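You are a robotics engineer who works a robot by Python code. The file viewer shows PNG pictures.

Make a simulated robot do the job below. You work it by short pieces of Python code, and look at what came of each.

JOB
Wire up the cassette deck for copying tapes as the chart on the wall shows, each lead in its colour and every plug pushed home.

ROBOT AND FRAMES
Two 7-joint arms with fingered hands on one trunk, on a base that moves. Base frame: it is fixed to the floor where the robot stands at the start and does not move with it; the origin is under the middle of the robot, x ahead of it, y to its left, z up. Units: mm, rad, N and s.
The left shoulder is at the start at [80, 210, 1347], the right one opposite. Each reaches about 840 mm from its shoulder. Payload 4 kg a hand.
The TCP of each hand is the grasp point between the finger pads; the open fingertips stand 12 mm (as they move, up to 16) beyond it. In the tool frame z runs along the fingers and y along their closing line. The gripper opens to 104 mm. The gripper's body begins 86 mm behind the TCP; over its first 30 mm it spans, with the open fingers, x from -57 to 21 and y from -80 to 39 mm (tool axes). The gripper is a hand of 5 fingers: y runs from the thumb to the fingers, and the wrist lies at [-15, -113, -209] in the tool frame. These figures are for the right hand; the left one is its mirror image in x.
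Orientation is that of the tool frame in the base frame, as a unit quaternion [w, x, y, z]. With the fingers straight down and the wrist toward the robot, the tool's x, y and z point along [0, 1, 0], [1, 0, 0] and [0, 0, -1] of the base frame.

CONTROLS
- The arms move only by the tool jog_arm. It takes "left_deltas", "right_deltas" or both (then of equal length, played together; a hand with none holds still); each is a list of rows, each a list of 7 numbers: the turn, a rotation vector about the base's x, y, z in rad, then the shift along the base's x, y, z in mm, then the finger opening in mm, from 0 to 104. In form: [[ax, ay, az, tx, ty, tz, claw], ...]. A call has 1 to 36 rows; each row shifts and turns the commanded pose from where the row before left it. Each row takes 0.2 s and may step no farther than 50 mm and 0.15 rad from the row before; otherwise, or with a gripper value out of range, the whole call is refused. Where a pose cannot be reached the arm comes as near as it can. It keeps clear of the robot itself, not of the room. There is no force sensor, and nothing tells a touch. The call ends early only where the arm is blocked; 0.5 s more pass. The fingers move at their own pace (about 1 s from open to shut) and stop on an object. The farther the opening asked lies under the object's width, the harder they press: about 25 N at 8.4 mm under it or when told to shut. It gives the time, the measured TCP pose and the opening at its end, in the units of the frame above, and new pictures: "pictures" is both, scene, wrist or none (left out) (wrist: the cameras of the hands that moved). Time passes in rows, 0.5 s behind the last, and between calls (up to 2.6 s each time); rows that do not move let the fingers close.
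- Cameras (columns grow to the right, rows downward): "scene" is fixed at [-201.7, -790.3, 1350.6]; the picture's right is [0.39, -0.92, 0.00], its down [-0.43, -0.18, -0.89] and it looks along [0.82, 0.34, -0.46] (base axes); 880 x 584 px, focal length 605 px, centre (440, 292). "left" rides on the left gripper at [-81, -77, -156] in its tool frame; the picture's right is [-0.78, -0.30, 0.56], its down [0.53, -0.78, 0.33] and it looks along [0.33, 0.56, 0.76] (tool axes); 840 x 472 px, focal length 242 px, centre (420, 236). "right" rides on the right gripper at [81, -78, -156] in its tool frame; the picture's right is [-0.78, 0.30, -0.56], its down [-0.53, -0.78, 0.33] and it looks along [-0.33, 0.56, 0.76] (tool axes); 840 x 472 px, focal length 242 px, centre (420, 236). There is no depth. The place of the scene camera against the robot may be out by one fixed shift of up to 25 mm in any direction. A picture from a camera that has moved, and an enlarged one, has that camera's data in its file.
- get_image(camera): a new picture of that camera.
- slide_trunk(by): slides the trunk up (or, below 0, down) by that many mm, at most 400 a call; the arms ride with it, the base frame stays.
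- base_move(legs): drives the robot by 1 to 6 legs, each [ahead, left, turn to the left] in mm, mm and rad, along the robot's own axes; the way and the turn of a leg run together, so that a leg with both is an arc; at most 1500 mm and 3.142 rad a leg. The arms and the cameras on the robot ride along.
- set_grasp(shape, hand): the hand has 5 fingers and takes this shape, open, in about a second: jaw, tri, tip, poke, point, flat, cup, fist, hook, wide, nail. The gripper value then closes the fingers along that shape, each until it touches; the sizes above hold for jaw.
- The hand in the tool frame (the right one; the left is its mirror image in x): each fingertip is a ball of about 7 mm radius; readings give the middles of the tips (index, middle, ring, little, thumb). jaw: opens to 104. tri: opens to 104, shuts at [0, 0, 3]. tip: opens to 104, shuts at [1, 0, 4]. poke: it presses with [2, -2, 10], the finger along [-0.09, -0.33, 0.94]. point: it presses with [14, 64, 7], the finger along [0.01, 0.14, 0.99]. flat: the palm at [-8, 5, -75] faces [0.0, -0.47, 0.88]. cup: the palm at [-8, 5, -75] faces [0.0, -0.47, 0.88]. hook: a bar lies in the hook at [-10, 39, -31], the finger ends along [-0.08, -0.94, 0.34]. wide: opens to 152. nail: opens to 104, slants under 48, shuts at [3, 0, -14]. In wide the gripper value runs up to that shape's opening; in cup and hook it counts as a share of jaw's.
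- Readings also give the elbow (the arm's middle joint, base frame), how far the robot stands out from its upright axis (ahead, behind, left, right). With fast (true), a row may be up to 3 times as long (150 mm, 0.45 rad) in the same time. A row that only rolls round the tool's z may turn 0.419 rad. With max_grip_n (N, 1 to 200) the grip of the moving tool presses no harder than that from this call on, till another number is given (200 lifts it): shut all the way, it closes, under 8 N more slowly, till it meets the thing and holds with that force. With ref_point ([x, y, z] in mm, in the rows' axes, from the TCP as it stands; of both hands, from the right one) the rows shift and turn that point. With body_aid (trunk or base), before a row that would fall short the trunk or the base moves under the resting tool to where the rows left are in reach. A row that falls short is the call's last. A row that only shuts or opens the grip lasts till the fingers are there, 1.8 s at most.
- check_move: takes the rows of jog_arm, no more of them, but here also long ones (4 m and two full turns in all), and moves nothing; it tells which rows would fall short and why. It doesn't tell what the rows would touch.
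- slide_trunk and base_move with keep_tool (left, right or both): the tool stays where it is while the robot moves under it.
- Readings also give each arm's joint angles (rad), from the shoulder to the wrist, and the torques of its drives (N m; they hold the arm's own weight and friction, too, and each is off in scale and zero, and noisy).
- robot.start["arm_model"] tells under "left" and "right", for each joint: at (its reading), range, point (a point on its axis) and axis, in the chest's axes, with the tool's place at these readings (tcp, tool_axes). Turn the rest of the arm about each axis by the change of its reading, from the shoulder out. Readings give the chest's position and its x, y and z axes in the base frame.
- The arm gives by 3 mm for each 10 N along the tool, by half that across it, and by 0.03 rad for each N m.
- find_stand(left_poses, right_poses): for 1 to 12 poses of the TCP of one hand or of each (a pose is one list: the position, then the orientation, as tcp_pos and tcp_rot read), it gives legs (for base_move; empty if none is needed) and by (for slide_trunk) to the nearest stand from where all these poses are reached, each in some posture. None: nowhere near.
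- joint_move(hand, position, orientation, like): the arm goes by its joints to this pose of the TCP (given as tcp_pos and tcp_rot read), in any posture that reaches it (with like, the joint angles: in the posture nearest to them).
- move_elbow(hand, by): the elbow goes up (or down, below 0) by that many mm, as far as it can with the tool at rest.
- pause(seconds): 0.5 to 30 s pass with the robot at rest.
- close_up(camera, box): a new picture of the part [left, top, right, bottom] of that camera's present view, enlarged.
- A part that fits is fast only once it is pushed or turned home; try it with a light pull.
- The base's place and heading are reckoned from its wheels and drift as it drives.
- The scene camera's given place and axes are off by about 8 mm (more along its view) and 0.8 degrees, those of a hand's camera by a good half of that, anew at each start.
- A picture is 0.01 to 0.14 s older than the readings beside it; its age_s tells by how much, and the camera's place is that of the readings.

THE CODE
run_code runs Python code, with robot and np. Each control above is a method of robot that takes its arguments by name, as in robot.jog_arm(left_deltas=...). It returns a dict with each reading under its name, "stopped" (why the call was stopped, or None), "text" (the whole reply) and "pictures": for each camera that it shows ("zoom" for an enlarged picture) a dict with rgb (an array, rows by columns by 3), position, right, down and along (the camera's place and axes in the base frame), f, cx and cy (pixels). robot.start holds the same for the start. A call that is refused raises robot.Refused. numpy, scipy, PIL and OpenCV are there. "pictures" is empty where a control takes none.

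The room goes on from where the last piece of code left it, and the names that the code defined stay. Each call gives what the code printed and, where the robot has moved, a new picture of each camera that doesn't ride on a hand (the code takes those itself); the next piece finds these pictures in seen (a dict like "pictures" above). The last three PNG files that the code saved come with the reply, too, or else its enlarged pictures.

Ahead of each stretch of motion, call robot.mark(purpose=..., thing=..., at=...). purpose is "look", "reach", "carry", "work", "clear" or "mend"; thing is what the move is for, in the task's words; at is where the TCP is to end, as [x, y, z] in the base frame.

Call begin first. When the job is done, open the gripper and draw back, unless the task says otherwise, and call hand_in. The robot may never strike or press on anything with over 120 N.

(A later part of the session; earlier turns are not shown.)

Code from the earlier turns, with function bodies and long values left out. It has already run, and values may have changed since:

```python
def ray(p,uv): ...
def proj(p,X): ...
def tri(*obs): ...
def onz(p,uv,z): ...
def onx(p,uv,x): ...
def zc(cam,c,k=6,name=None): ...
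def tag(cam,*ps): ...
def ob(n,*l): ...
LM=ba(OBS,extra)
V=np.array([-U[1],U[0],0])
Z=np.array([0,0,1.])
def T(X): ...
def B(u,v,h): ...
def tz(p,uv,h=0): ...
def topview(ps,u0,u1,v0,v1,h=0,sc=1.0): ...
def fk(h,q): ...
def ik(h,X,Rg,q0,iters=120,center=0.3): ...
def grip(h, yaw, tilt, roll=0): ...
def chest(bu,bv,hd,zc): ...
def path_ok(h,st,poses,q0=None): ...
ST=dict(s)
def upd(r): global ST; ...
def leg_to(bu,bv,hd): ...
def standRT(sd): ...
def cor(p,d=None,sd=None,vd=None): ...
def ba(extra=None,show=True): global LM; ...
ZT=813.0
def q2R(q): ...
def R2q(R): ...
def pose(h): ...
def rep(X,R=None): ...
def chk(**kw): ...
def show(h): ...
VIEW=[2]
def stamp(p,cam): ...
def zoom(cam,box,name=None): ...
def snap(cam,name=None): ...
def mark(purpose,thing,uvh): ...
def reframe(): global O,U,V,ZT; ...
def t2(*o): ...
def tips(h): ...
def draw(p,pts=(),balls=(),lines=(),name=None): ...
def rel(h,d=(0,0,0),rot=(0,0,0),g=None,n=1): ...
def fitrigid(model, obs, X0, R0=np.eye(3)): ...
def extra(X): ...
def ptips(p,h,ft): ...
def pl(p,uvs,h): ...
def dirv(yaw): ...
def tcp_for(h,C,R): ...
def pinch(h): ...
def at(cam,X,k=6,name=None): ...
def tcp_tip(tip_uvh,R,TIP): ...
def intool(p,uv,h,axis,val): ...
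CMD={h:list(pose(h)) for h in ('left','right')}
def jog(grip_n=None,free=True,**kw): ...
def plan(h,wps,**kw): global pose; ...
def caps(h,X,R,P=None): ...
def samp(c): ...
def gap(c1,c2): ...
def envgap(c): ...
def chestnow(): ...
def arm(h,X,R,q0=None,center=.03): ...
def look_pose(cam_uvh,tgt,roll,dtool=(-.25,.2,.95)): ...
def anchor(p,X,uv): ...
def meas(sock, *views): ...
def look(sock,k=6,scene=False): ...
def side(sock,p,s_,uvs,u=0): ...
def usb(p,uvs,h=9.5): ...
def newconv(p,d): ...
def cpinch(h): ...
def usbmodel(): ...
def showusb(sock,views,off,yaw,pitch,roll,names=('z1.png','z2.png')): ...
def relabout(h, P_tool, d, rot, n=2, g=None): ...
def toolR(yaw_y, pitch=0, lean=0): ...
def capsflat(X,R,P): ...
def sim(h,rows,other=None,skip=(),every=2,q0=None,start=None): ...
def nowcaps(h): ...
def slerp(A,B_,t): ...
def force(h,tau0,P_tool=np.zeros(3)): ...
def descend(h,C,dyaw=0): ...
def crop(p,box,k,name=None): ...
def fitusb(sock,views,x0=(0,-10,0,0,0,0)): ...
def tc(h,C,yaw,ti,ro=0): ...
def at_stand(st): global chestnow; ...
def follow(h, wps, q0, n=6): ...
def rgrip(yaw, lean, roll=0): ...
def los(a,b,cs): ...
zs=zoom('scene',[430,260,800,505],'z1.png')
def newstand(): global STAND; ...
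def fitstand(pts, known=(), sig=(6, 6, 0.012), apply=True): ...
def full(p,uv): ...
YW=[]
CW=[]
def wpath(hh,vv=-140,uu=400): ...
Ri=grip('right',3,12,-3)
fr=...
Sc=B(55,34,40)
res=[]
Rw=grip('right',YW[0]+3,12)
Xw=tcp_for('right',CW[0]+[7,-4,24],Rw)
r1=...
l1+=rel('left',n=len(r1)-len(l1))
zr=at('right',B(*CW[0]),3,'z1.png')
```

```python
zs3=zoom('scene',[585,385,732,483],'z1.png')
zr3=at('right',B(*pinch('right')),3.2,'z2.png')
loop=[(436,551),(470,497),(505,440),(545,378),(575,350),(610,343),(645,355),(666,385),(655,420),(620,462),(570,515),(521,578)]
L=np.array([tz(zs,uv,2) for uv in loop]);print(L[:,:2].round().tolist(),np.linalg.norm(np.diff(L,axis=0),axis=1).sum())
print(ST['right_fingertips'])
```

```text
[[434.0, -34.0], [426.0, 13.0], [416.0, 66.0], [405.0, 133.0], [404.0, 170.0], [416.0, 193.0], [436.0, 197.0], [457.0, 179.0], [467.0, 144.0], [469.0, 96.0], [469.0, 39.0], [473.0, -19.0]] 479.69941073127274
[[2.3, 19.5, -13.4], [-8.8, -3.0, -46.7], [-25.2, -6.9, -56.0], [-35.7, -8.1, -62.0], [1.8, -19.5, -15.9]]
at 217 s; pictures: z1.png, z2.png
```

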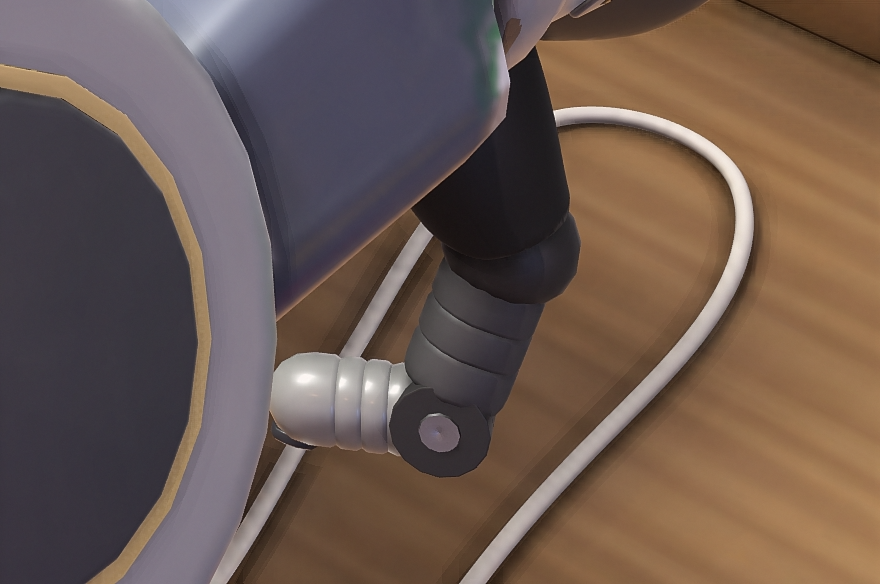

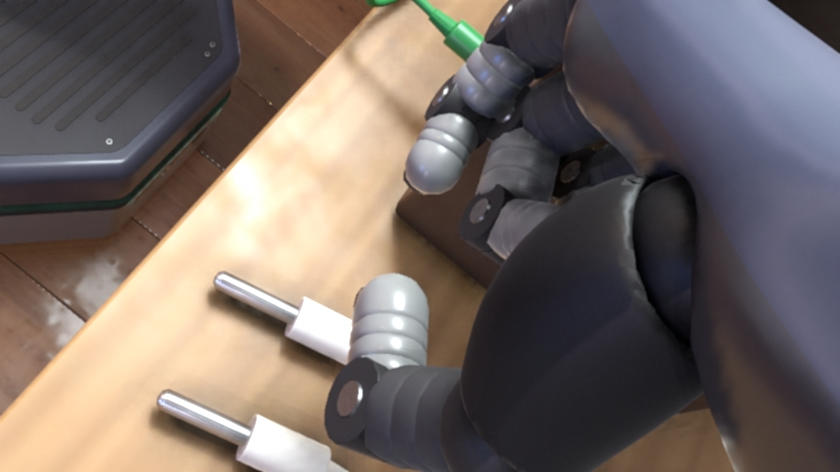

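```python
X,R=pose('right');pc=pinch('right')
for n,o_ in {'IPcap':((zs3,(439,432)),(zr3,(348,399))),'tip':((zs3,(309,392)),(zr3,(392,309)))}.items():
    Y,e=tri(*[(cor(p),uv) for p,uv in o_]);print(n,T(Y)-pc,R.T@(Y-X),e)
q=cor(zs3);d=np.linalg.norm(Y-q['position']);print('mm/px',d/q['f'],'IP radius',50*d/q['f'],'tip radius',40*d/q['f'])
print(pc,[tz(zr,uv,5.5) for uv in [(324,202),(400,238),(270,314),(356,349),(425,381),(452,395)]])
```

```text
IPcap [40.   4.5  7.5] [  7.2 -40.  -20.2] [3.3, 3.3]
tip [15.7  4.   0.6] [ -0.  -16.5 -14.6] [3.2, 3.2]
mm/px 0.19592462816699416 IP radius 9.796231408349708 tip radius 7.8369851266797665
[450.6 -65.  100.5] [array([457.1, -97.1,   5.5]), array([449.6, -67.8,   5.5]), array([496.6, -87.2,   5.5]), array([488.2, -57.9,   5.5]), array([482.3, -32.8,   5.5]), array([480.2, -22.5,   5.5])]
at 217 s; pictures: none, as the robot has not moved
```

```python
zl=at('left',B(400,-70,130),6,'z1.png')
zr4=zoom('right',[400,150,560,260],'z2.png')
print(pinch('right'))
```

```text
[450.6 -65.  100.5]
at 217 s; pictures: z1.png, z2.png
```

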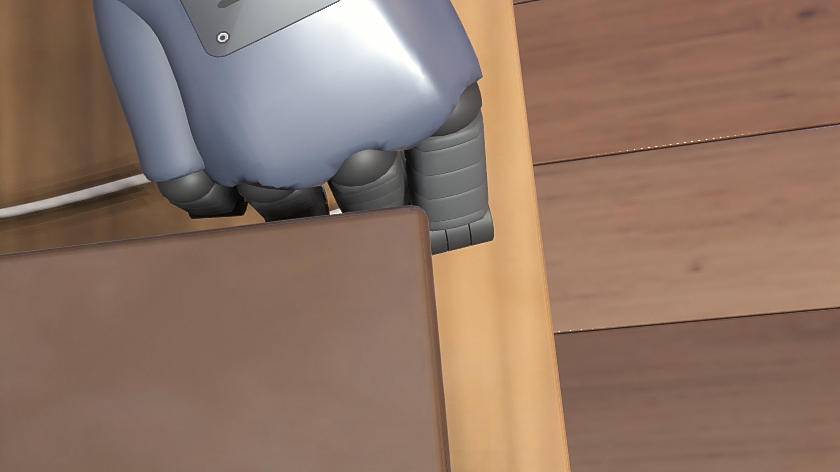

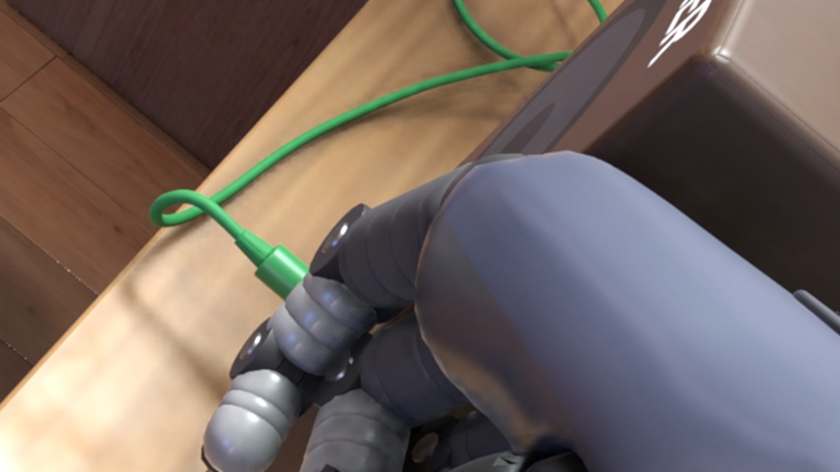

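```python
Y,e=tri((cor(zl),(491,222)),(cor(zr4),(338,236)));print('PIP cap',T(Y),R.T@(Y-X),e)
hh=T(Y)[2]
for uv in [(494,240),(432,253),(243,213),(195,218),(270,220)]: print(uv,tz(zl,uv,hh),R.T@(onz(cor(zl),uv,ZT+hh)-X))
print('corner',tz(zl,(425,205),188),t2((zl,(425,205)),(zr4,(722,55))))
```

```text
PIP cap [402.7 -84.5 128.1] [ 11.3  51.2 -39.5] [2.0, 2.0]
(494, 240) [397.  -86.8 128.1] [ 12.   57.2 -39.3]
(432, 253) [395.2 -72.7 128.1] [ -1.8  55.2 -42.3]
(243, 213) [414.2 -28.  128.1] [-38.9  25.  -50.5]
(195, 218) [414.5 -15.5 128.1] [-50.6  21.4 -53.1]
(270, 220) [410.9 -34.7 128.1] [-33.5  29.9 -49.3]
corner [388.8 -63.6 188. ] (array([389.1, -61.3, 188.4]), [2.2, 2.2])
at 217 s; pictures: none, as the robot has not moved
```

```python
C2=np.array([485.4,-46.6,0.]);Rw=grip('right',194.5,12)
mark('reach','white lead',tcp_for('right',C2,Rw))
upd(robot.slide_trunk(by=-70))
for h in CMD: CMD[h]=list(pose(h))
show('right');show('left');print(pinch('right'))
r1=plan('right',[(tcp_for('right',C2+[0,0,20],Rw),Rw,None)],n=2);chk(right=r1)
jog(right=r1);VIEW[0]+=1
zr=at('right',B(*C2),4,'z1.png');print(pinch('right'))
```

```text
right tcp [452.  -69.6  17.3] w 23.4 q [0.79, 0.78, -0.74, 0.94, 1.03, -2.01, -1.84] elbow [ 485.4 -277.8  196.6]
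left tcp [240.4  89.1 386.5] w 2.2 q [-0.43, 1.69, -0.23, 0.46, 0.48, -1.73, -0.44] elbow [  30.3 -142.5  436.3]
[451.4 -66.2  30.8]
every row is in reach
right fingertips at the last pose, as now bent (base frame): [[339.0, -801.0, 825.0], [353.0, -825.0, 855.0], [370.0, -832.0, 860.0], [382.0, -834.0, 864.0], [334.0, -839.0, 826.0]]
right tcp [485.2 -49.5   6.9] w 23.4 q [0.76, 0.89, -0.72, 0.72, 1.03, -1.95, -1.97] elbow [ 495.2 -258.8  225.5]
  err [-0.8  0.5  0.4] [0.3 0.2 0.1] tau [0.04, 14.09, 1.86, 3.08, 0.47, -0.54, -0.04] t 219.3
[484.7 -46.2  20.5]
at 219 s; pictures: scene, z1.png
```

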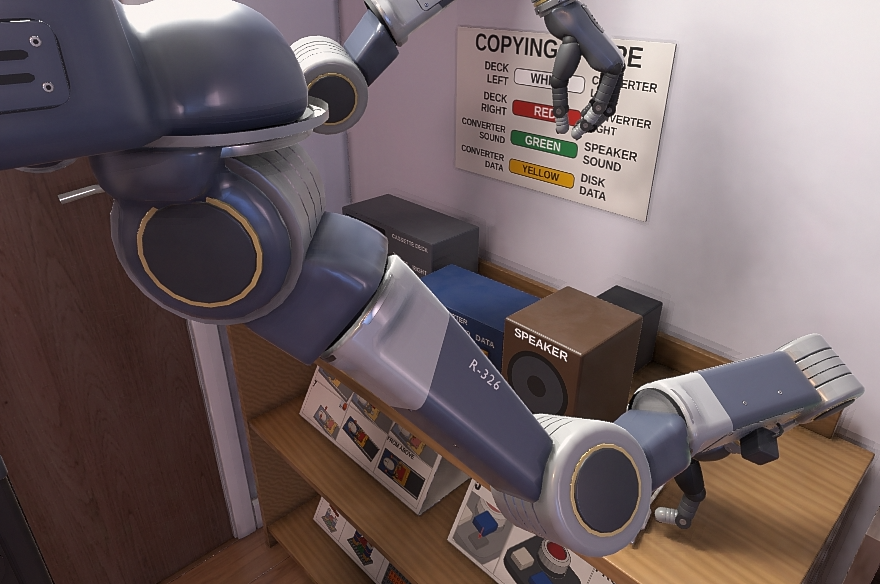

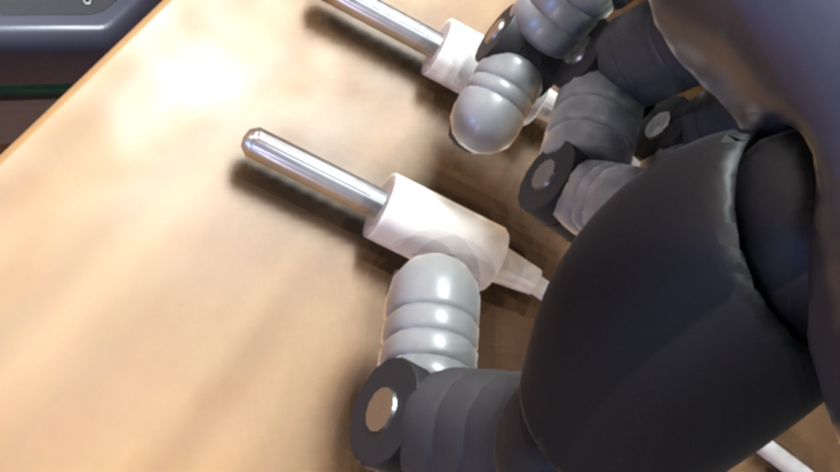

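```python
g2=[tz(zr,uv,4.5) for uv in [(244,142),(381,206),(543,288)]];print(np.array(g2))
d=g2[0]-g2[2];y2=np.degrees(np.arctan2(-d[0],d[1]))%360;print(y2,np.linalg.norm(d))
C2=g2[1]-dirv(y2)*12;C2[2]=4;print(C2)
lat=dirv(y2+90);sh=lat*13+dirv(y2)*26;print(sh)
jog(right=descend('right',C2+lat*1),free=False)
jog(right=rel('right',g=0),grip_n=5,free=False)
print(ST['right_gripper_width'])
mark('carry','white lead',T(CMD['right'][0])+sh)
jog(right=rel('right',sh*.3)+rel('right',sh*.45)+rel('right',sh*.25),free=False)
VIEW[0]+=1
zr=at('right',B(*pinch('right')),2.5,'z1.png');print(pinch('right'))
```

```text
[[495.9 -86.    4.5]
 [488.  -57.2   4.5]
 [479.3 -20.3   4.5]]
194.16323319582196 67.77923094836272
[485.1 -45.6   4. ]
[ 19. -22.   0.]
right tcp [486.5 -48.1 -10.6] w 23.7 q [0.74, 0.88, -0.73, 0.66, 1.02, -1.91, -2.01] elbow [ 490.7 -250.3  225.2]
  err [-0.1  0.5 -1. ] [0.3 0.1 0.1] tau [0.13, 13.14, 1.72, 3.61, 0.48, -0.69, 0.05] t 220.7
right tcp [487.4 -48.2  -9.5] w 10.1 q [0.74, 0.89, -0.73, 0.66, 1.02, -1.91, -2.01] elbow [ 493.3 -255.4  219.4]
  err [0.8 0.5 0.1] [0.3 0.1 0.1] tau [-0.35, 13.68, 1.94, 3.29, 0.59, -0.61, 0.0] t 221.8
10.1
right tcp [506.5 -70.2  -8. ] w 8.2 q [0.83, 0.85, -0.74, 0.74, 0.99, -1.95, -2.03] elbow [ 499.7 -271.6  214.3]
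  err [1.  0.5 1.6] [ 0.4 -0.   0.1] tau [-0.68, 13.66, 2.09, 3.09, 0.52, -0.69, 0.03] t 222.8
[505.9 -67.    5.6]
at 223 s; pictures: scene, z1.png
```

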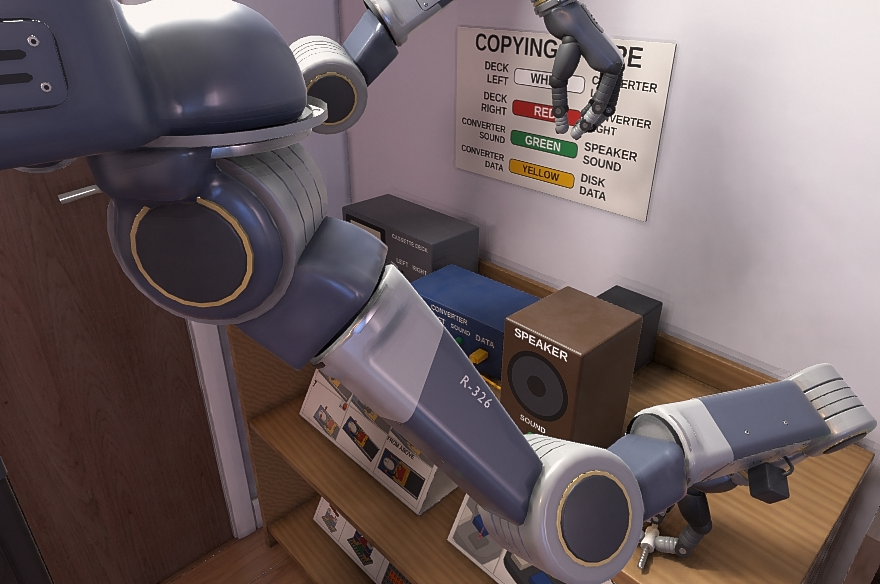

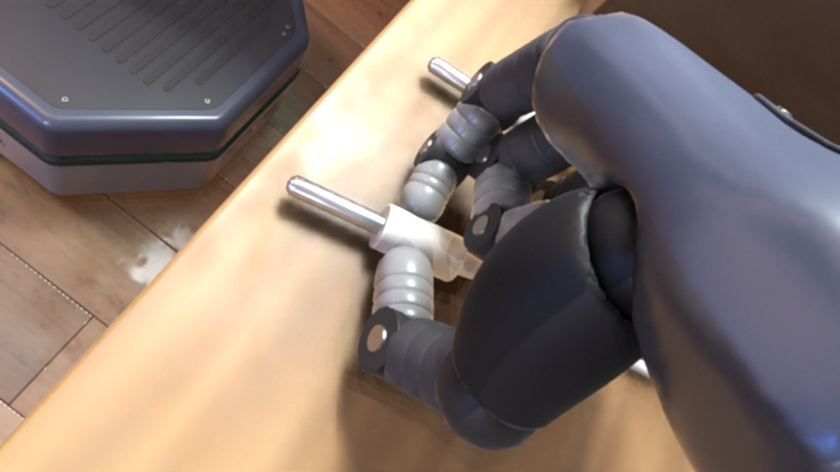

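```python
mark('clear','white lead',T(CMD['right'][0])+[0,0,22])
jog(right=rel('right',g=23),grip_n=200,free=False)
C1=np.array([449.5,-58.,0.]);Rw=grip('right',195,12,-2)
mark('reach','white lead',tcp_for('right',C1,Rw))
p0=cpinch('right')
r1=plan('right',[(tcp_for('right',p0+[-3,0,21],Rw),Rw,None,.6),(tcp_for('right',C1+[0,0,21],Rw),Rw,None,.6)])
jog(right=r1);VIEW[0]+=1
zr=at('right',B(*C1),3,'z1.png');zl=at('left',B(400,-70,60),6,'z2.png');print(pinch('right'))
```

```text
right tcp [506.4 -70.   -8. ] w 23.8 q [0.83, 0.85, -0.74, 0.74, 0.99, -1.95, -2.03] elbow [ 499.7 -271.6  214.3]
  err [0.9 0.7 1.6] [ 0.2 -0.2  0. ] tau [-0.31, 13.08, 1.98, 3.38, 0.55, -0.65, 0.01] t 224.1
right tcp [448.5 -59.9   4.7] w 23.8 q [0.75, 0.8, -0.7, 0.86, 1.03, -1.98, -1.88] elbow [ 480.2 -268.9  199.6]
  err [-1.1  1.6 -2.8] [ 0.1 -0.1 -0.1] tau [0.13, 12.49, 2.22, 3.3, 0.71, -0.54, -0.03] t 225.5
[448.4 -56.4  18.2]
at 225 s; pictures: scene, z1.png, z2.png
```

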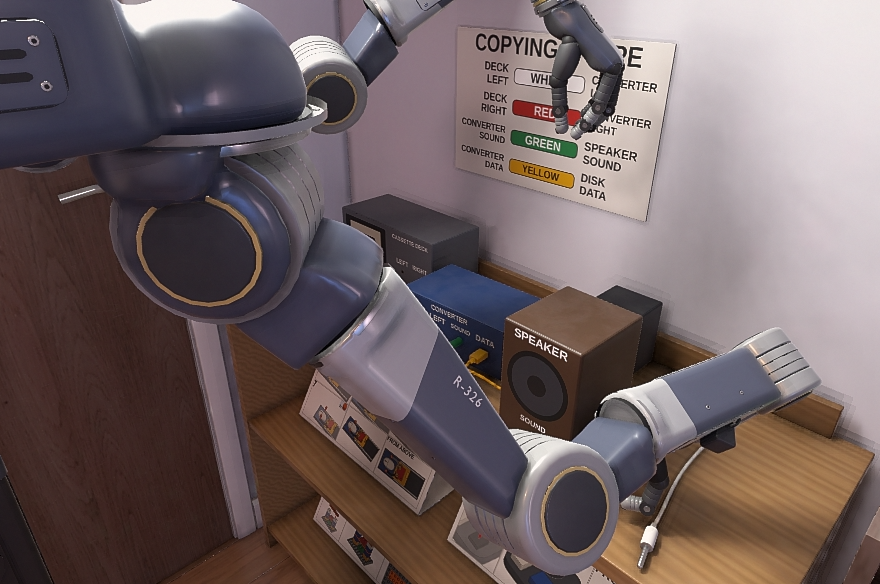

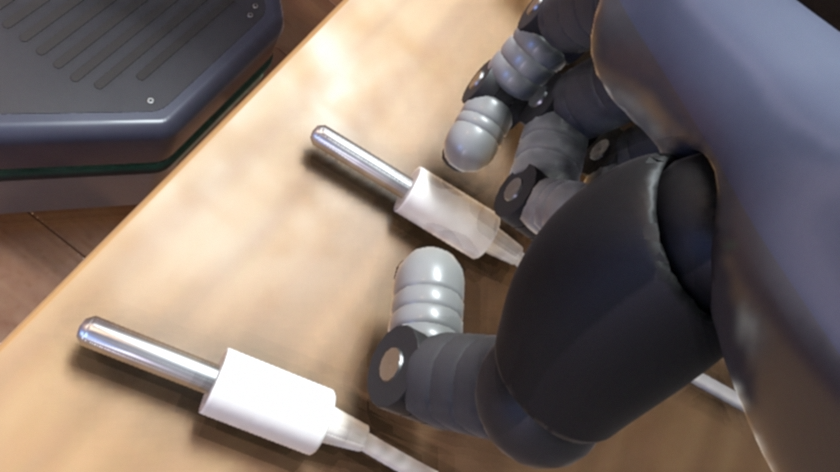

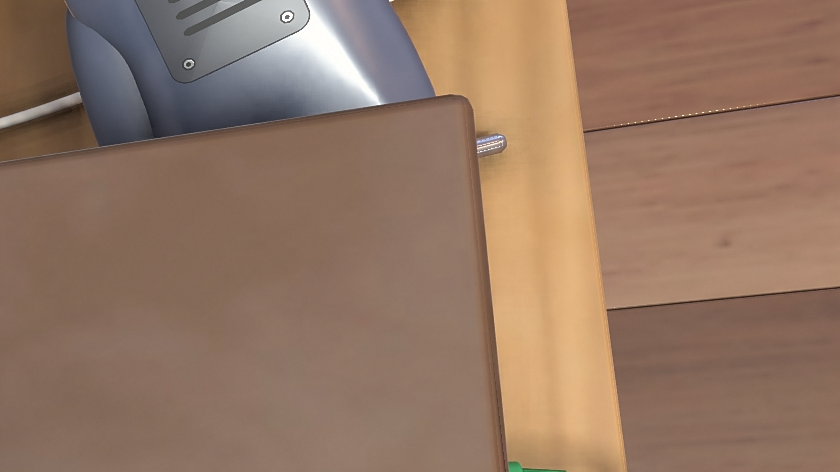

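```python
g2=[tz(zr,uv,4.5) for uv in [(313,133),(409,193),(523,256)]];print(np.array(g2))
d=g2[0]-g2[2];y2=np.degrees(np.arctan2(-d[0],d[1]))%360;print(y2,np.linalg.norm(d))
C1=g2[1]-dirv(y2)*12.5;C1[2]=0;print(C1,[tz(zr,uv,4.5) for uv in [(79,329),(213,379),(366,438)]])
e_=pinch('right')-cpinch('right');print(e_)
tau0=np.array(ST['right_joint torques'])
jog(right=descend('right',C1-[e_[0]*.5,e_[1]*.5,0]+dirv(y2+90)*.7),free=False)
VIEW[0]+=1
print(pinch('right'),force('right',tau0))
zr=at('right',B(*C1),4,'z1.png')
```

```text
[[448.2 -98.1   4.5]
 [443.8 -67.7   4.5]
 [436.4 -31.5   4.5]]
190.02034506962326 67.6620246463842
[441.6 -55.4   0. ] [array([ 519.6, -107.5,    4.5]), array([510.9, -79. ,   4.5]), array([500.6, -43.6,   4.5])]
[-0.8  1.2 -2.1]
right tcp [445.3 -59.7 -10.2] w 24.1 q [0.73, 0.79, -0.7, 0.8, 1.02, -1.94, -1.92] elbow [ 475.6 -268.   202. ]
  err [ 2.4 -0.4  3.3] [0.3 0.1 0. ] tau [-2.63, 9.67, 1.07, 2.57, 1.09, 0.17, 0.06] t 226.7
[445.2 -56.3   3.3] [-5.   0.7 -6.3]
at 227 s; pictures: scene, z1.png
```

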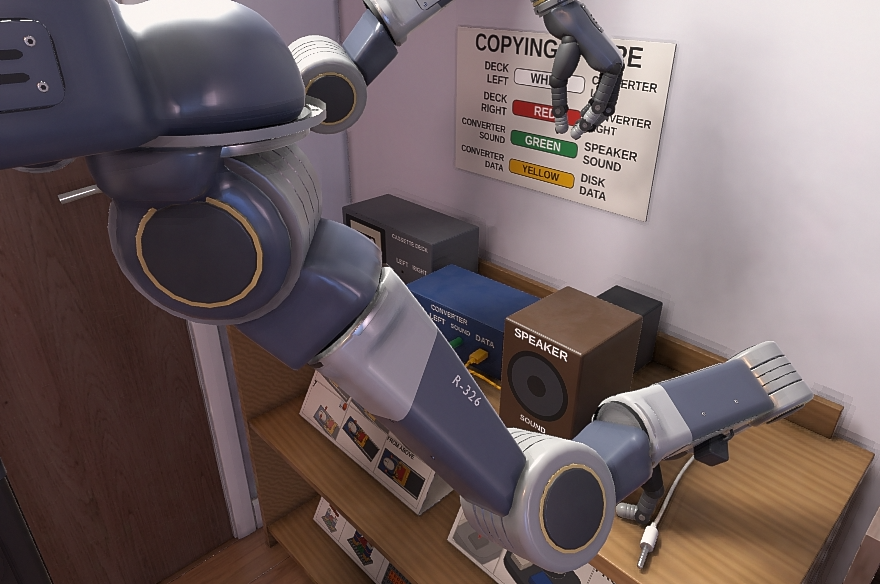

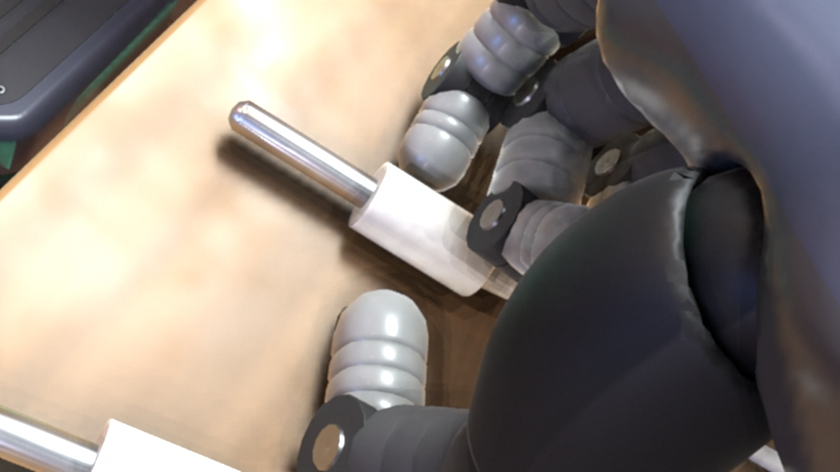

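```python
jog(right=rel('right',[2.5,0,0],g=0)+rel('right',g=0),grip_n=6,free=False)
print(ST['right_fingertips'],force('right',tau0))
mark('carry','white lead',(55,-20,23))
jog(right=rel('right',[3,-3,24],n=3))
VIEW[0]+=1
print(pinch('right'),ST['right_fingertips'])
zr=at('right',B(*pinch('right')),4,'z1.png');zg=zoom('scene',[560,450,707,548],'z2.png')
```

```text
right tcp [446.1 -58.6 -11.1] w 11.8 q [0.73, 0.79, -0.7, 0.8, 1.02, -1.93, -1.92] elbow [ 476.7 -266.   200.4]
  err [0.8 0.7 2.4] [ 0.1 -0.2  0. ] tau [-0.72, 11.33, 1.57, 2.85, 0.46, -0.21, -0.1] t 227.6
[[2.5, 11.0, -13.7], [-9.5, -4.0, -46.9], [-24.5, -7.2, -54.6], [-35.9, -8.3, -62.2], [3.1, -15.9, -16.1]] [-0.8  0.1 -3.5]
right tcp [448.6 -61.8  11.7] w 9.2 q [0.75, 0.79, -0.69, 0.88, 1.02, -2.0, -1.87] elbow [ 480.9 -270.8  202.4]
  err [0.2 0.6 1.2] [-0.  -0.1  0. ] tau [-0.23, 12.47, 2.28, 3.54, 0.69, -0.65, 0.05] t 228.7
[448.4 -58.3  25.2] [[3.1, 10.1, -13.2], [-7.9, -2.6, -54.0], [-25.1, -6.6, -61.8], [-35.6, -7.0, -66.7], [3.0, -15.2, -16.4]]
at 229 s; pictures: scene, z1.png, z2.png
```

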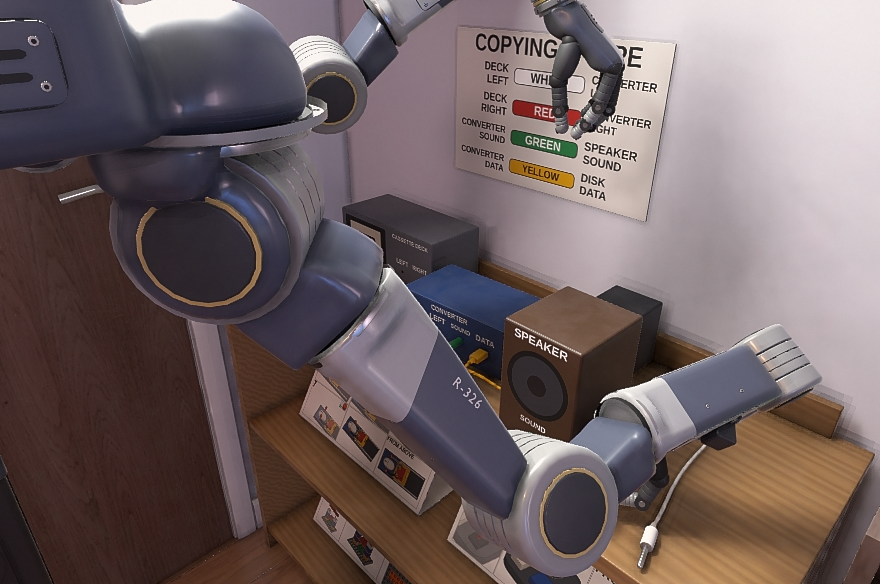

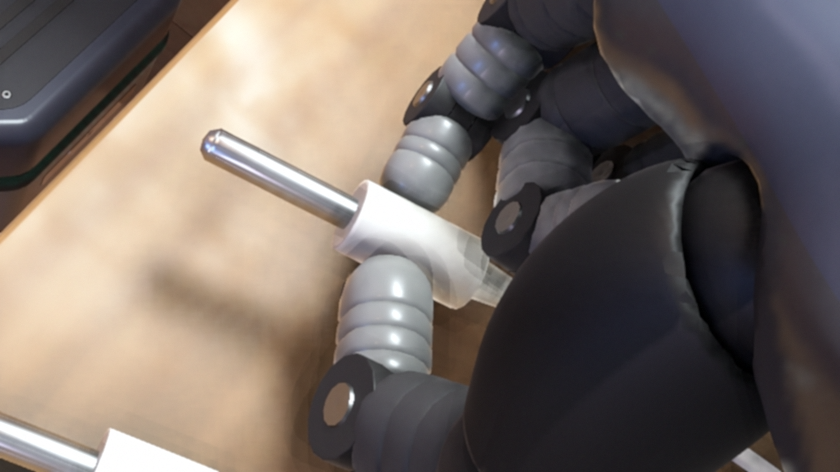

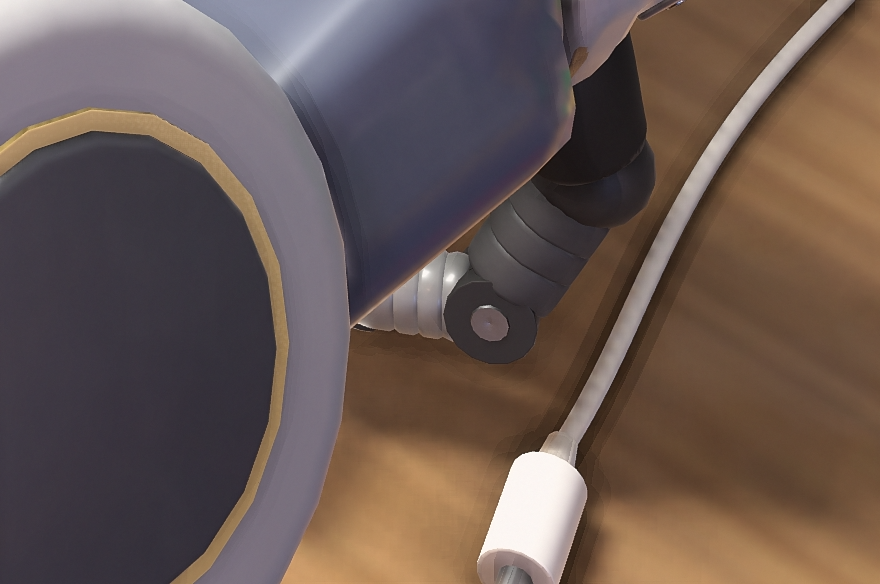

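```python
zcv=zoom('scene',[390,280,537,378],'z1.png');zl=at('left',B(80,30,40),4,'z2.png')
TIP=intool(zr,(203,140),'right',1,-3);BF=intool(zr,(352,215),'right',1,-3);print(TIP,BF,np.linalg.norm(TIP-BF))
```

```text
[43.4 -3.  -6.6] [ 13.4  -3.  -12. ] 30.438024997523502
at 229 s; pictures: z1.png, z2.png
```

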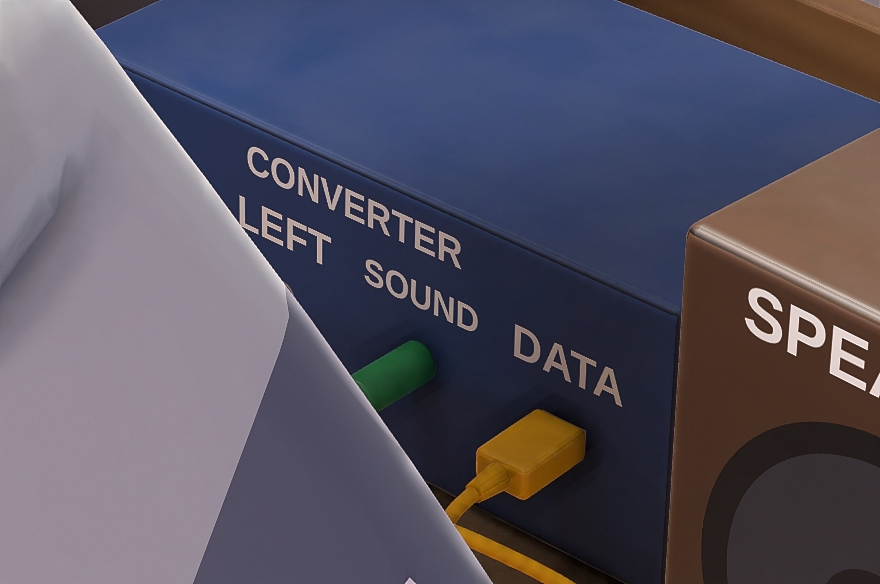

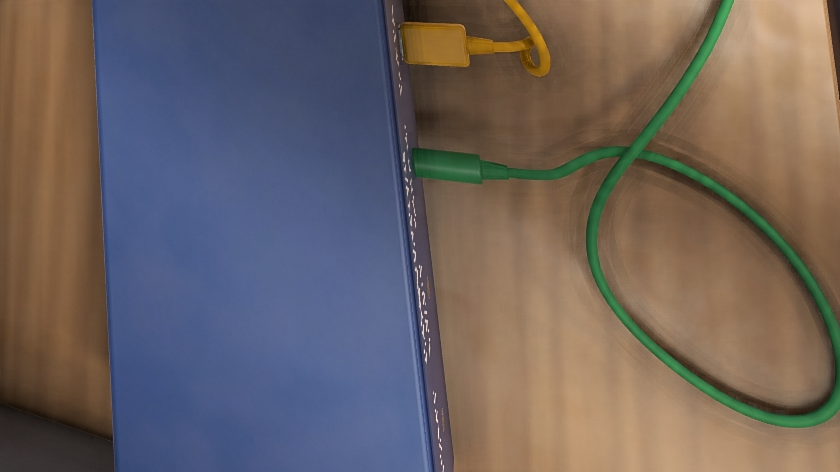

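```python
print([tz(zl,uv,40) for uv in [(443,420),(429,289),(414,163),(401,44)]])
print([tz(zcv,uv,40) for uv in [(415,362),(558,435)]])
LM['cL']=onz(cor(zl),(429,289),ZT+40);LM['cR']=onz(cor(zl),(443,420),ZT+40)
Ri=grip('right',3,13,-3)
Xi=tcp_tip(T(LM['cL'])+[1,-20,1],Ri,TIP);print(Xi)
r1=plan('right',[((447,-85,50),grip('right',190,12,-2),None,.7),((430,-135,85),grip('right',150,9,-2),None),((350,-145,100),grip('right',95,12,-2),None),((220,-125,90),grip('right',45,13,-4),None),((90,-70,55),grip('right',10,13,-5),None),(Xi,Ri,None,.6)],w=.135,v=40)
sim('right',r1,[nowcaps('left')]);chk(right=r1);print(len(r1))
```

```text
[array([10.6, 24.5, 40. ]), array([59.7, 27.4, 40. ]), array([109.3,  31.1,  40. ]), array([158.6,  34.2,  40. ])]
[array([108.2,  30.7,  40. ]), array([158.3,  32.4,  40. ])]
[ 66.7 -33.1  25. ]
gaps {'table': 0, 'conv': 51, 'spk': 9} other 63 margin -1 q [1.85, -1.08, -1.77, 0.74, -1.8, -1.55, 2.24] elbow [  85.3 -363.9  279.1]
every row is in reach
right fingertips at the last pose, as now bent (base frame): [[514.0, -450.0, 844.0], [500.0, -429.0, 880.0], [484.0, -420.0, 884.0], [474.0, -415.0, 887.0], [522.0, -426.0, 845.0]]
29
at 229 s; pictures: scene
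```

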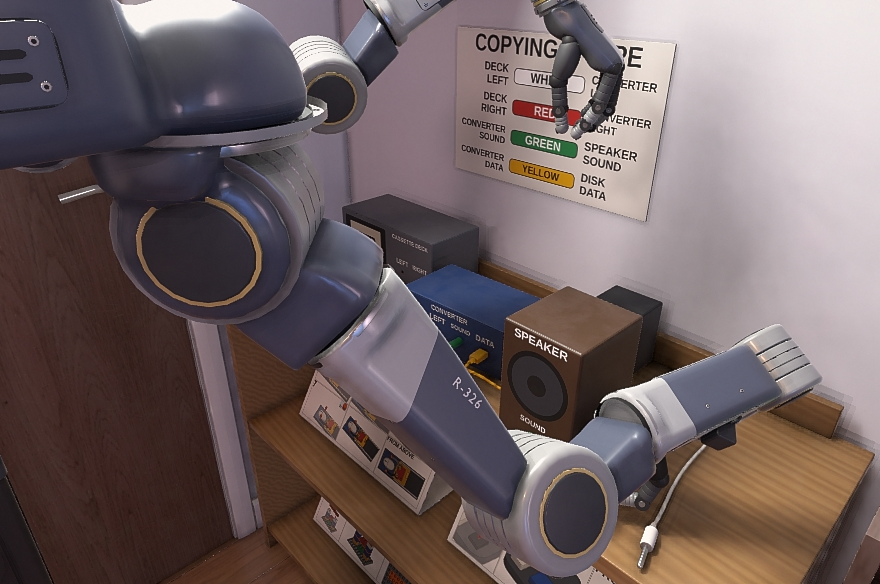

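```python
k=21
jog(right=r1[:k]);VIEW[0]+=1
rest=r1[k:]
print(pinch('right'),ST['right_fingertips'])
zr=at('right',B(*pinch('right')),4,'z1.png');l=snap('left','l.png')
```

```text
right tcp [ 232.4 -126.5   92.7] w 9.1 q [1.16, 0.16, -2.02, 2.14, -0.6, -1.83, 1.44] elbow [ 395.8 -406.5  126.2]
  err [1.  1.4 1.4] [-0.3 -0.2  0.3] tau [0.02, 1.03, 0.35, 4.16, -0.73, 0.45, 0.07] t 235.0
[ 234.3 -129.7  106.2] [[3.4, 10.7, -14.3], [-9.1, -2.8, -56.5], [-24.9, -4.6, -63.0], [-36.7, -7.4, -68.9], [2.2, -15.0, -16.2]]
at 235 s; pictures: scene, z1.png, l.png
```

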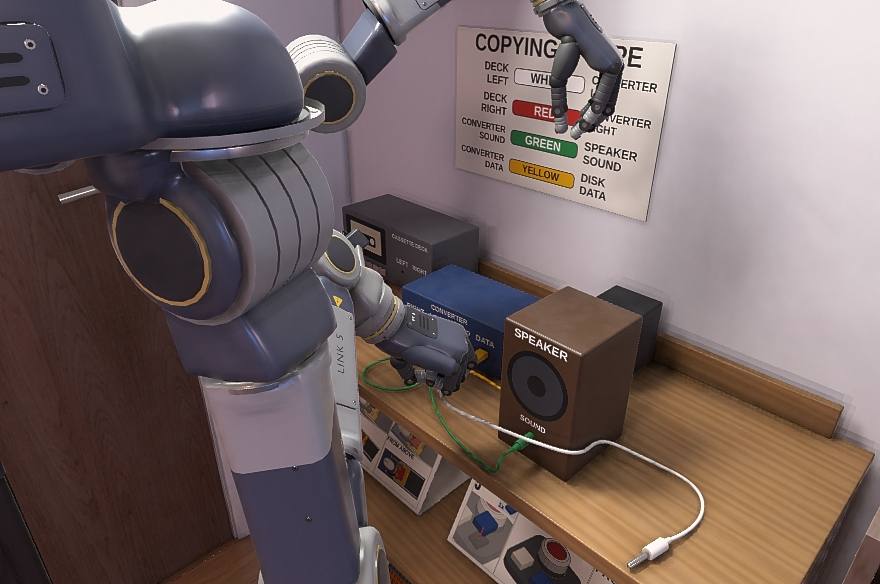

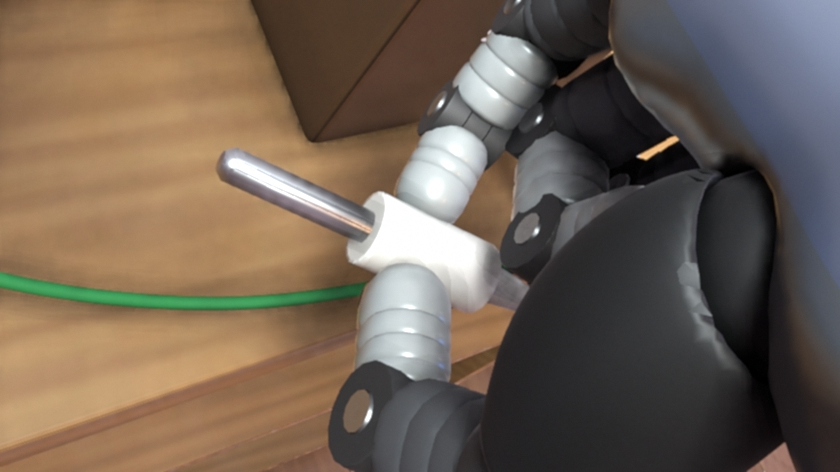

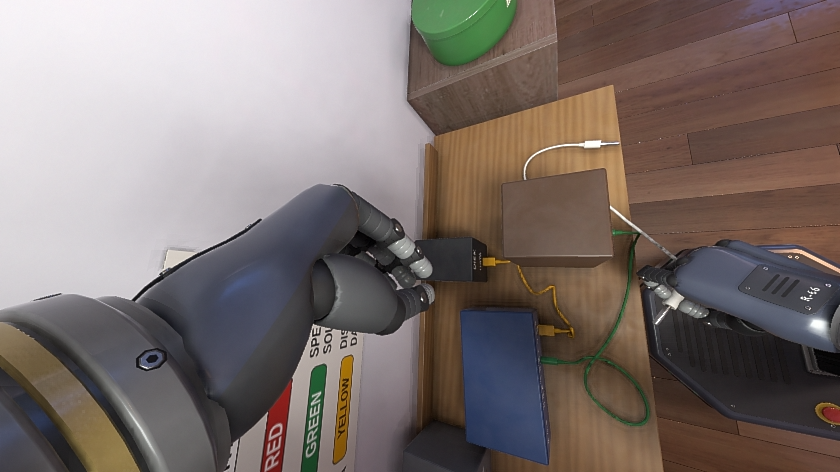

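```python
zl=at('left',B(*pinch('right')),6,'z2.png')
print(intool(zr,(220,160),'right',1,-3),intool(zr,(367,227),'right',1,-3))
chk(right=rest)
```

```text
[38.  -3.  -3.3] [  9.2  -3.  -11.1]
every row is in reach
right fingertips at the last pose, as now bent (base frame): [[514.0, -450.0, 844.0], [499.0, -429.0, 882.0], [484.0, -421.0, 885.0], [472.0, -414.0, 888.0], [521.0, -427.0, 845.0]]
at 235 s; pictures: scene, z2.png
```

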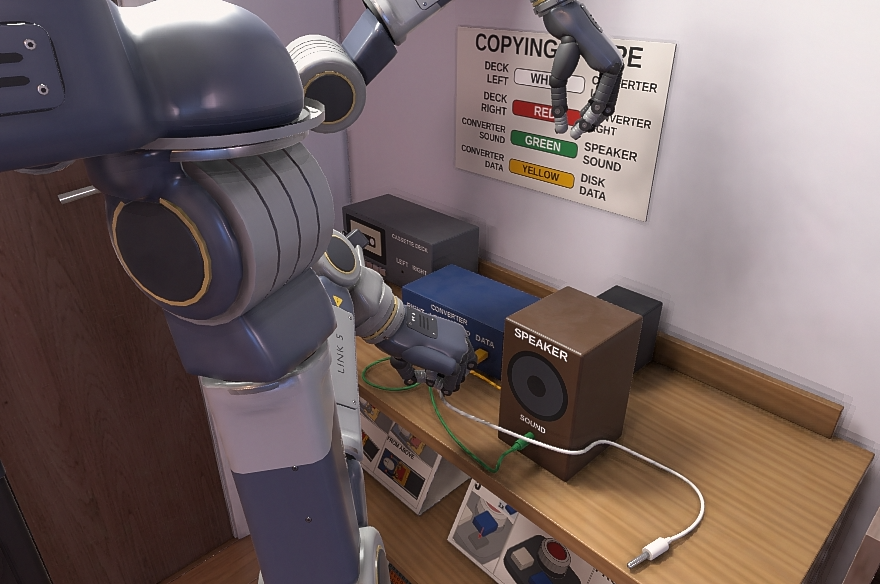

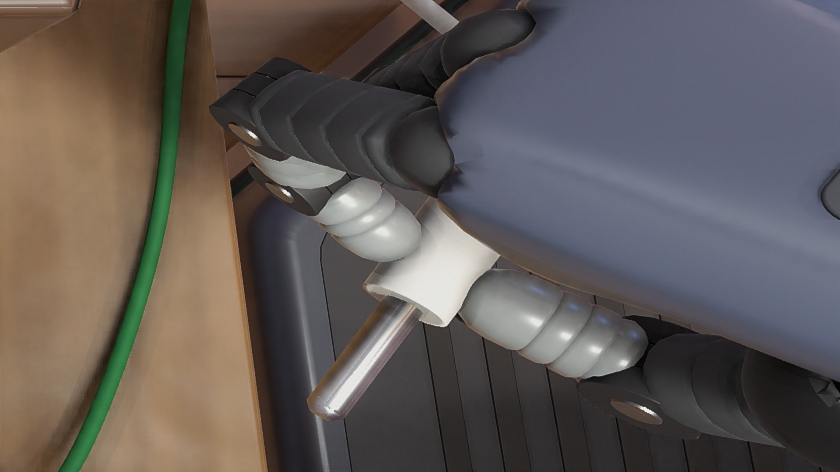

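```python
X,R=pose('right')
A=[tri((cor(zr),u1),(cor(zl),u2)) for u1,u2 in [((220,160),(320,413)),((367,227),(404,305))]]
TIP,BF=[R.T@(a_[0]-X) for a_ in A];d=TIP-BF;print(TIP,BF,np.linalg.norm(d),[a_[1] for a_ in A],'pitch in tool',np.degrees(np.arctan2(d[2],d[0])),'side',np.degrees(np.arctan2(d[1],np.hypot(d[0],d[2]))))
```

```text
[ 42.1  -8.3 -12.9] [ 13.2  -5.8 -15.8] 29.12196727323138 [[1.4, 1.4], [1.5, 1.5]] pitch in tool 5.747450164962223 side -4.859761062419746
at 235 s; pictures: none, as the robot has not moved
```

```python
Ri=grip('right',0,9,-3)
Xi=tcp_tip(T(LM['cL'])+[1,-20,0],Ri,np.array([41,-6,-10]));print(Xi)
r1=plan('right',[((110,-80,62),grip('right',12,11,-5),None),(Xi,Ri,None,.6)],w=.135,v=36)
chk(right=r1)
jog(right=r1);VIEW[0]+=1
print(pinch('right'),ST['right_fingertips'])
a=at('right',LM['cL']-22*V,4,'z1.png');b=at('left',LM['cL']-22*V,6,'z2.png');l=snap('left','l.png')
```

```text
[ 67.6 -31.5  24. ]
every row is in reach
right fingertips at the last pose, as now bent (base frame): [[515.0, -451.0, 843.0], [504.0, -430.0, 882.0], [490.0, -421.0, 886.0], [479.0, -414.0, 890.0], [524.0, -428.0, 844.0]]
right tcp [ 68.9 -32.5  23.1] w 9.5 q [-1.01, 0.9, 0.44, 0.65, -0.96, -1.88, 2.31] elbow [ 138.9 -305.4  224.5]
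  err [ 1.4 -1.  -1. ] [0.1 0.2 0. ] tau [-0.25, 14.2, -1.47, 4.12, -0.82, -0.41, -0.01] t 239.6
[ 68.  -35.2  36.8] [[3.1, 9.2, -13.0], [-7.8, -3.8, -55.2], [-25.4, -5.8, -61.9], [-36.3, -7.0, -68.3], [2.9, -14.0, -16.0]]
at 240 s; pictures: scene, z1.png, z2.png, l.png
```

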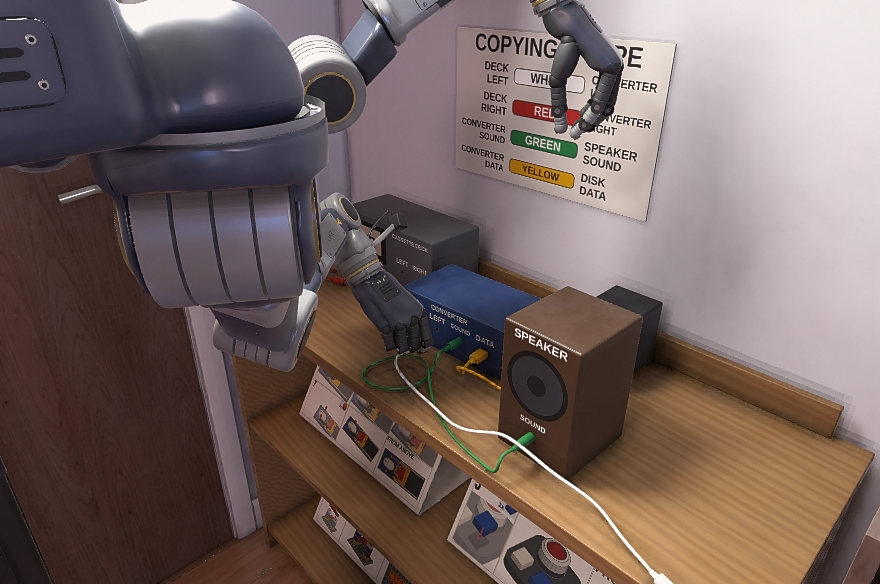

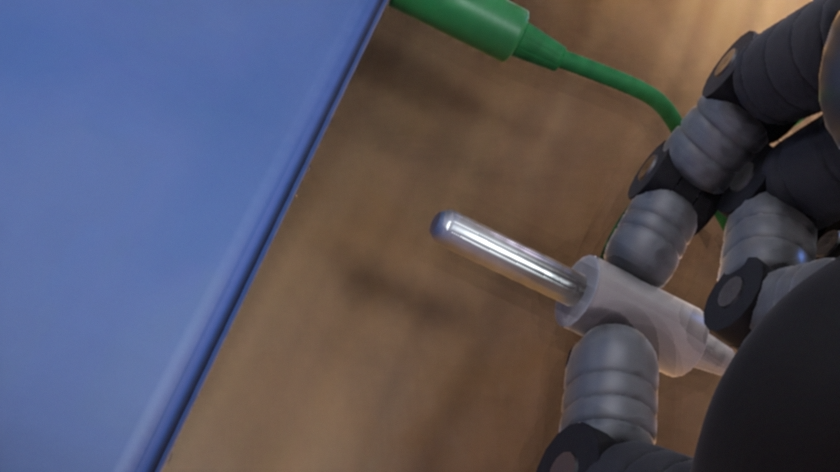

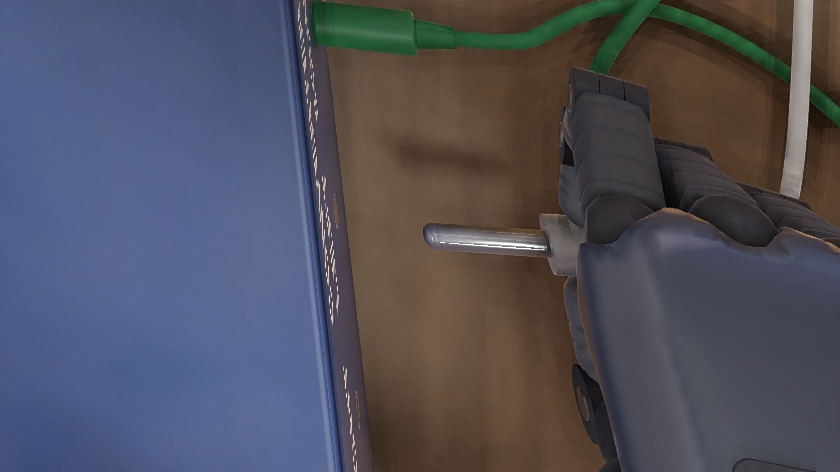

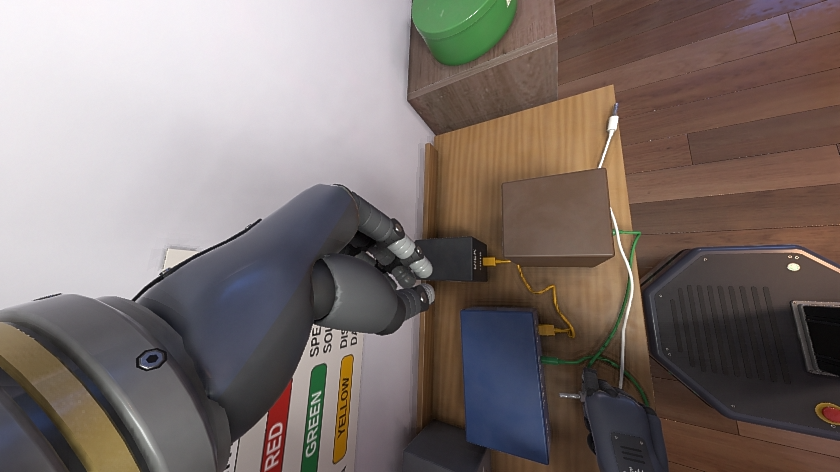

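```python
zl=zoom('left',[545,80,685,159],'z2.png');zs4=zoom('scene',[500,410,760,584],'z1.png')
print(tz(l,(617,103),7.5),tz(l,(613,123),7.5),tz(l,(610,137),7.5),'edge',tz(l,(613,86),0),tz(l,(630,205),0),tz(l,(650,370),0))
```

```text
[ 592.4 -121.4    7.5] [ 552.1 -111.9    7.5] [ 524.2 -105.1    7.5] edge [ 637. -120.    0.] [ 388.1 -124.     0. ] [ 113.7 -124.1    0. ]
at 240 s; pictures: z2.png, z1.png
```

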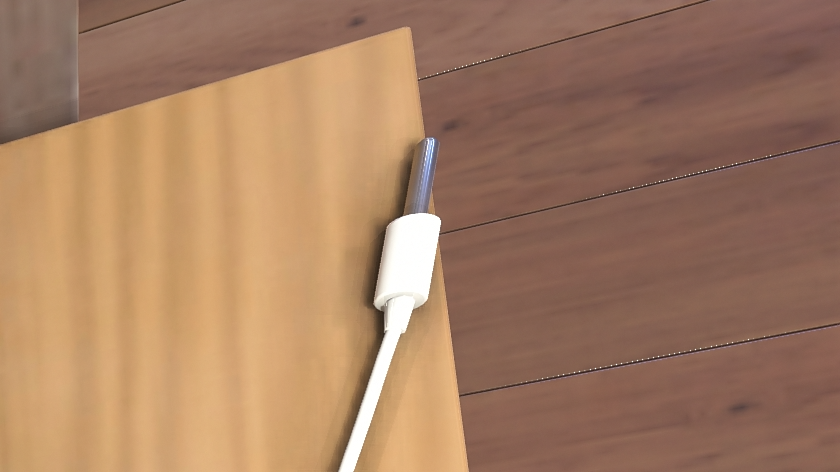

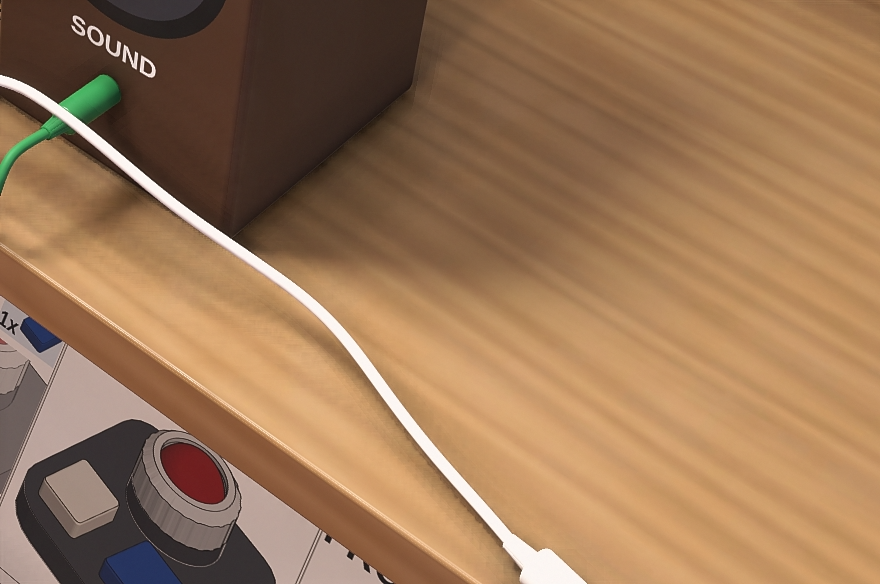

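```python
def meas2(ref_obs,h_ref,views,origin):
    # anchor all views on a reference point (taken on the plane h_ref from the first ref view)
    Xr=onz(cor(ref_obs[0][0]),ref_obs[0][1],ZT+h_ref);qs=[anchor(p,Xr,uv) for p,uv in ref_obs];print('ref',T(Xr),[s for _,s in qs]);out=[]
    for pts in views:
        X,e=tri(*[(q,uv) for (q,_),uv in zip(qs,pts)]);out.append(X);print(T(X)-T(origin),e)
    d=T(out[0])-T(out[-1]);print('len',np.linalg.norm(d).round(1),'yaw',np.degrees(np.arctan2(-d[0],d[1])).round(1),'pitch',np.degrees(np.arcsin(d[2]/np.linalg.norm(d))).round(1));return out
LM['cL']=onz(cor(b),(336.5,212),ZT+40);print(T(LM['cL']),tz(b,(358.5,410),40))
print('green direct',t2((b,(454,39)),(a,(562,58))),t2((b,(415,33)),(a,(519,34))))
o=meas2([(b,(415,33)),(a,(519,34))],40,[((423,235),(432,222)),((548,243),(578,290))],LM['cL'])
```

```text
[61.  26.2 40. ] [11.6 22.9 40. ]
green direct (array([112.4,  -5.7,  38.7]), [0.1, 0.1]) (array([112.3,   4.1,  38.7]), [0.2, 0.2])
ref [112.6   3.9  40. ] [0.0, 1.2]
[  0.8 -21.5   4.4] [0.0, 0.0]
[  4.5 -51.    0.3] [0.1, 0.1]
len 30.0 yaw 7.2 pitch 7.9
at 240 s; pictures: none, as the robot has not moved
```

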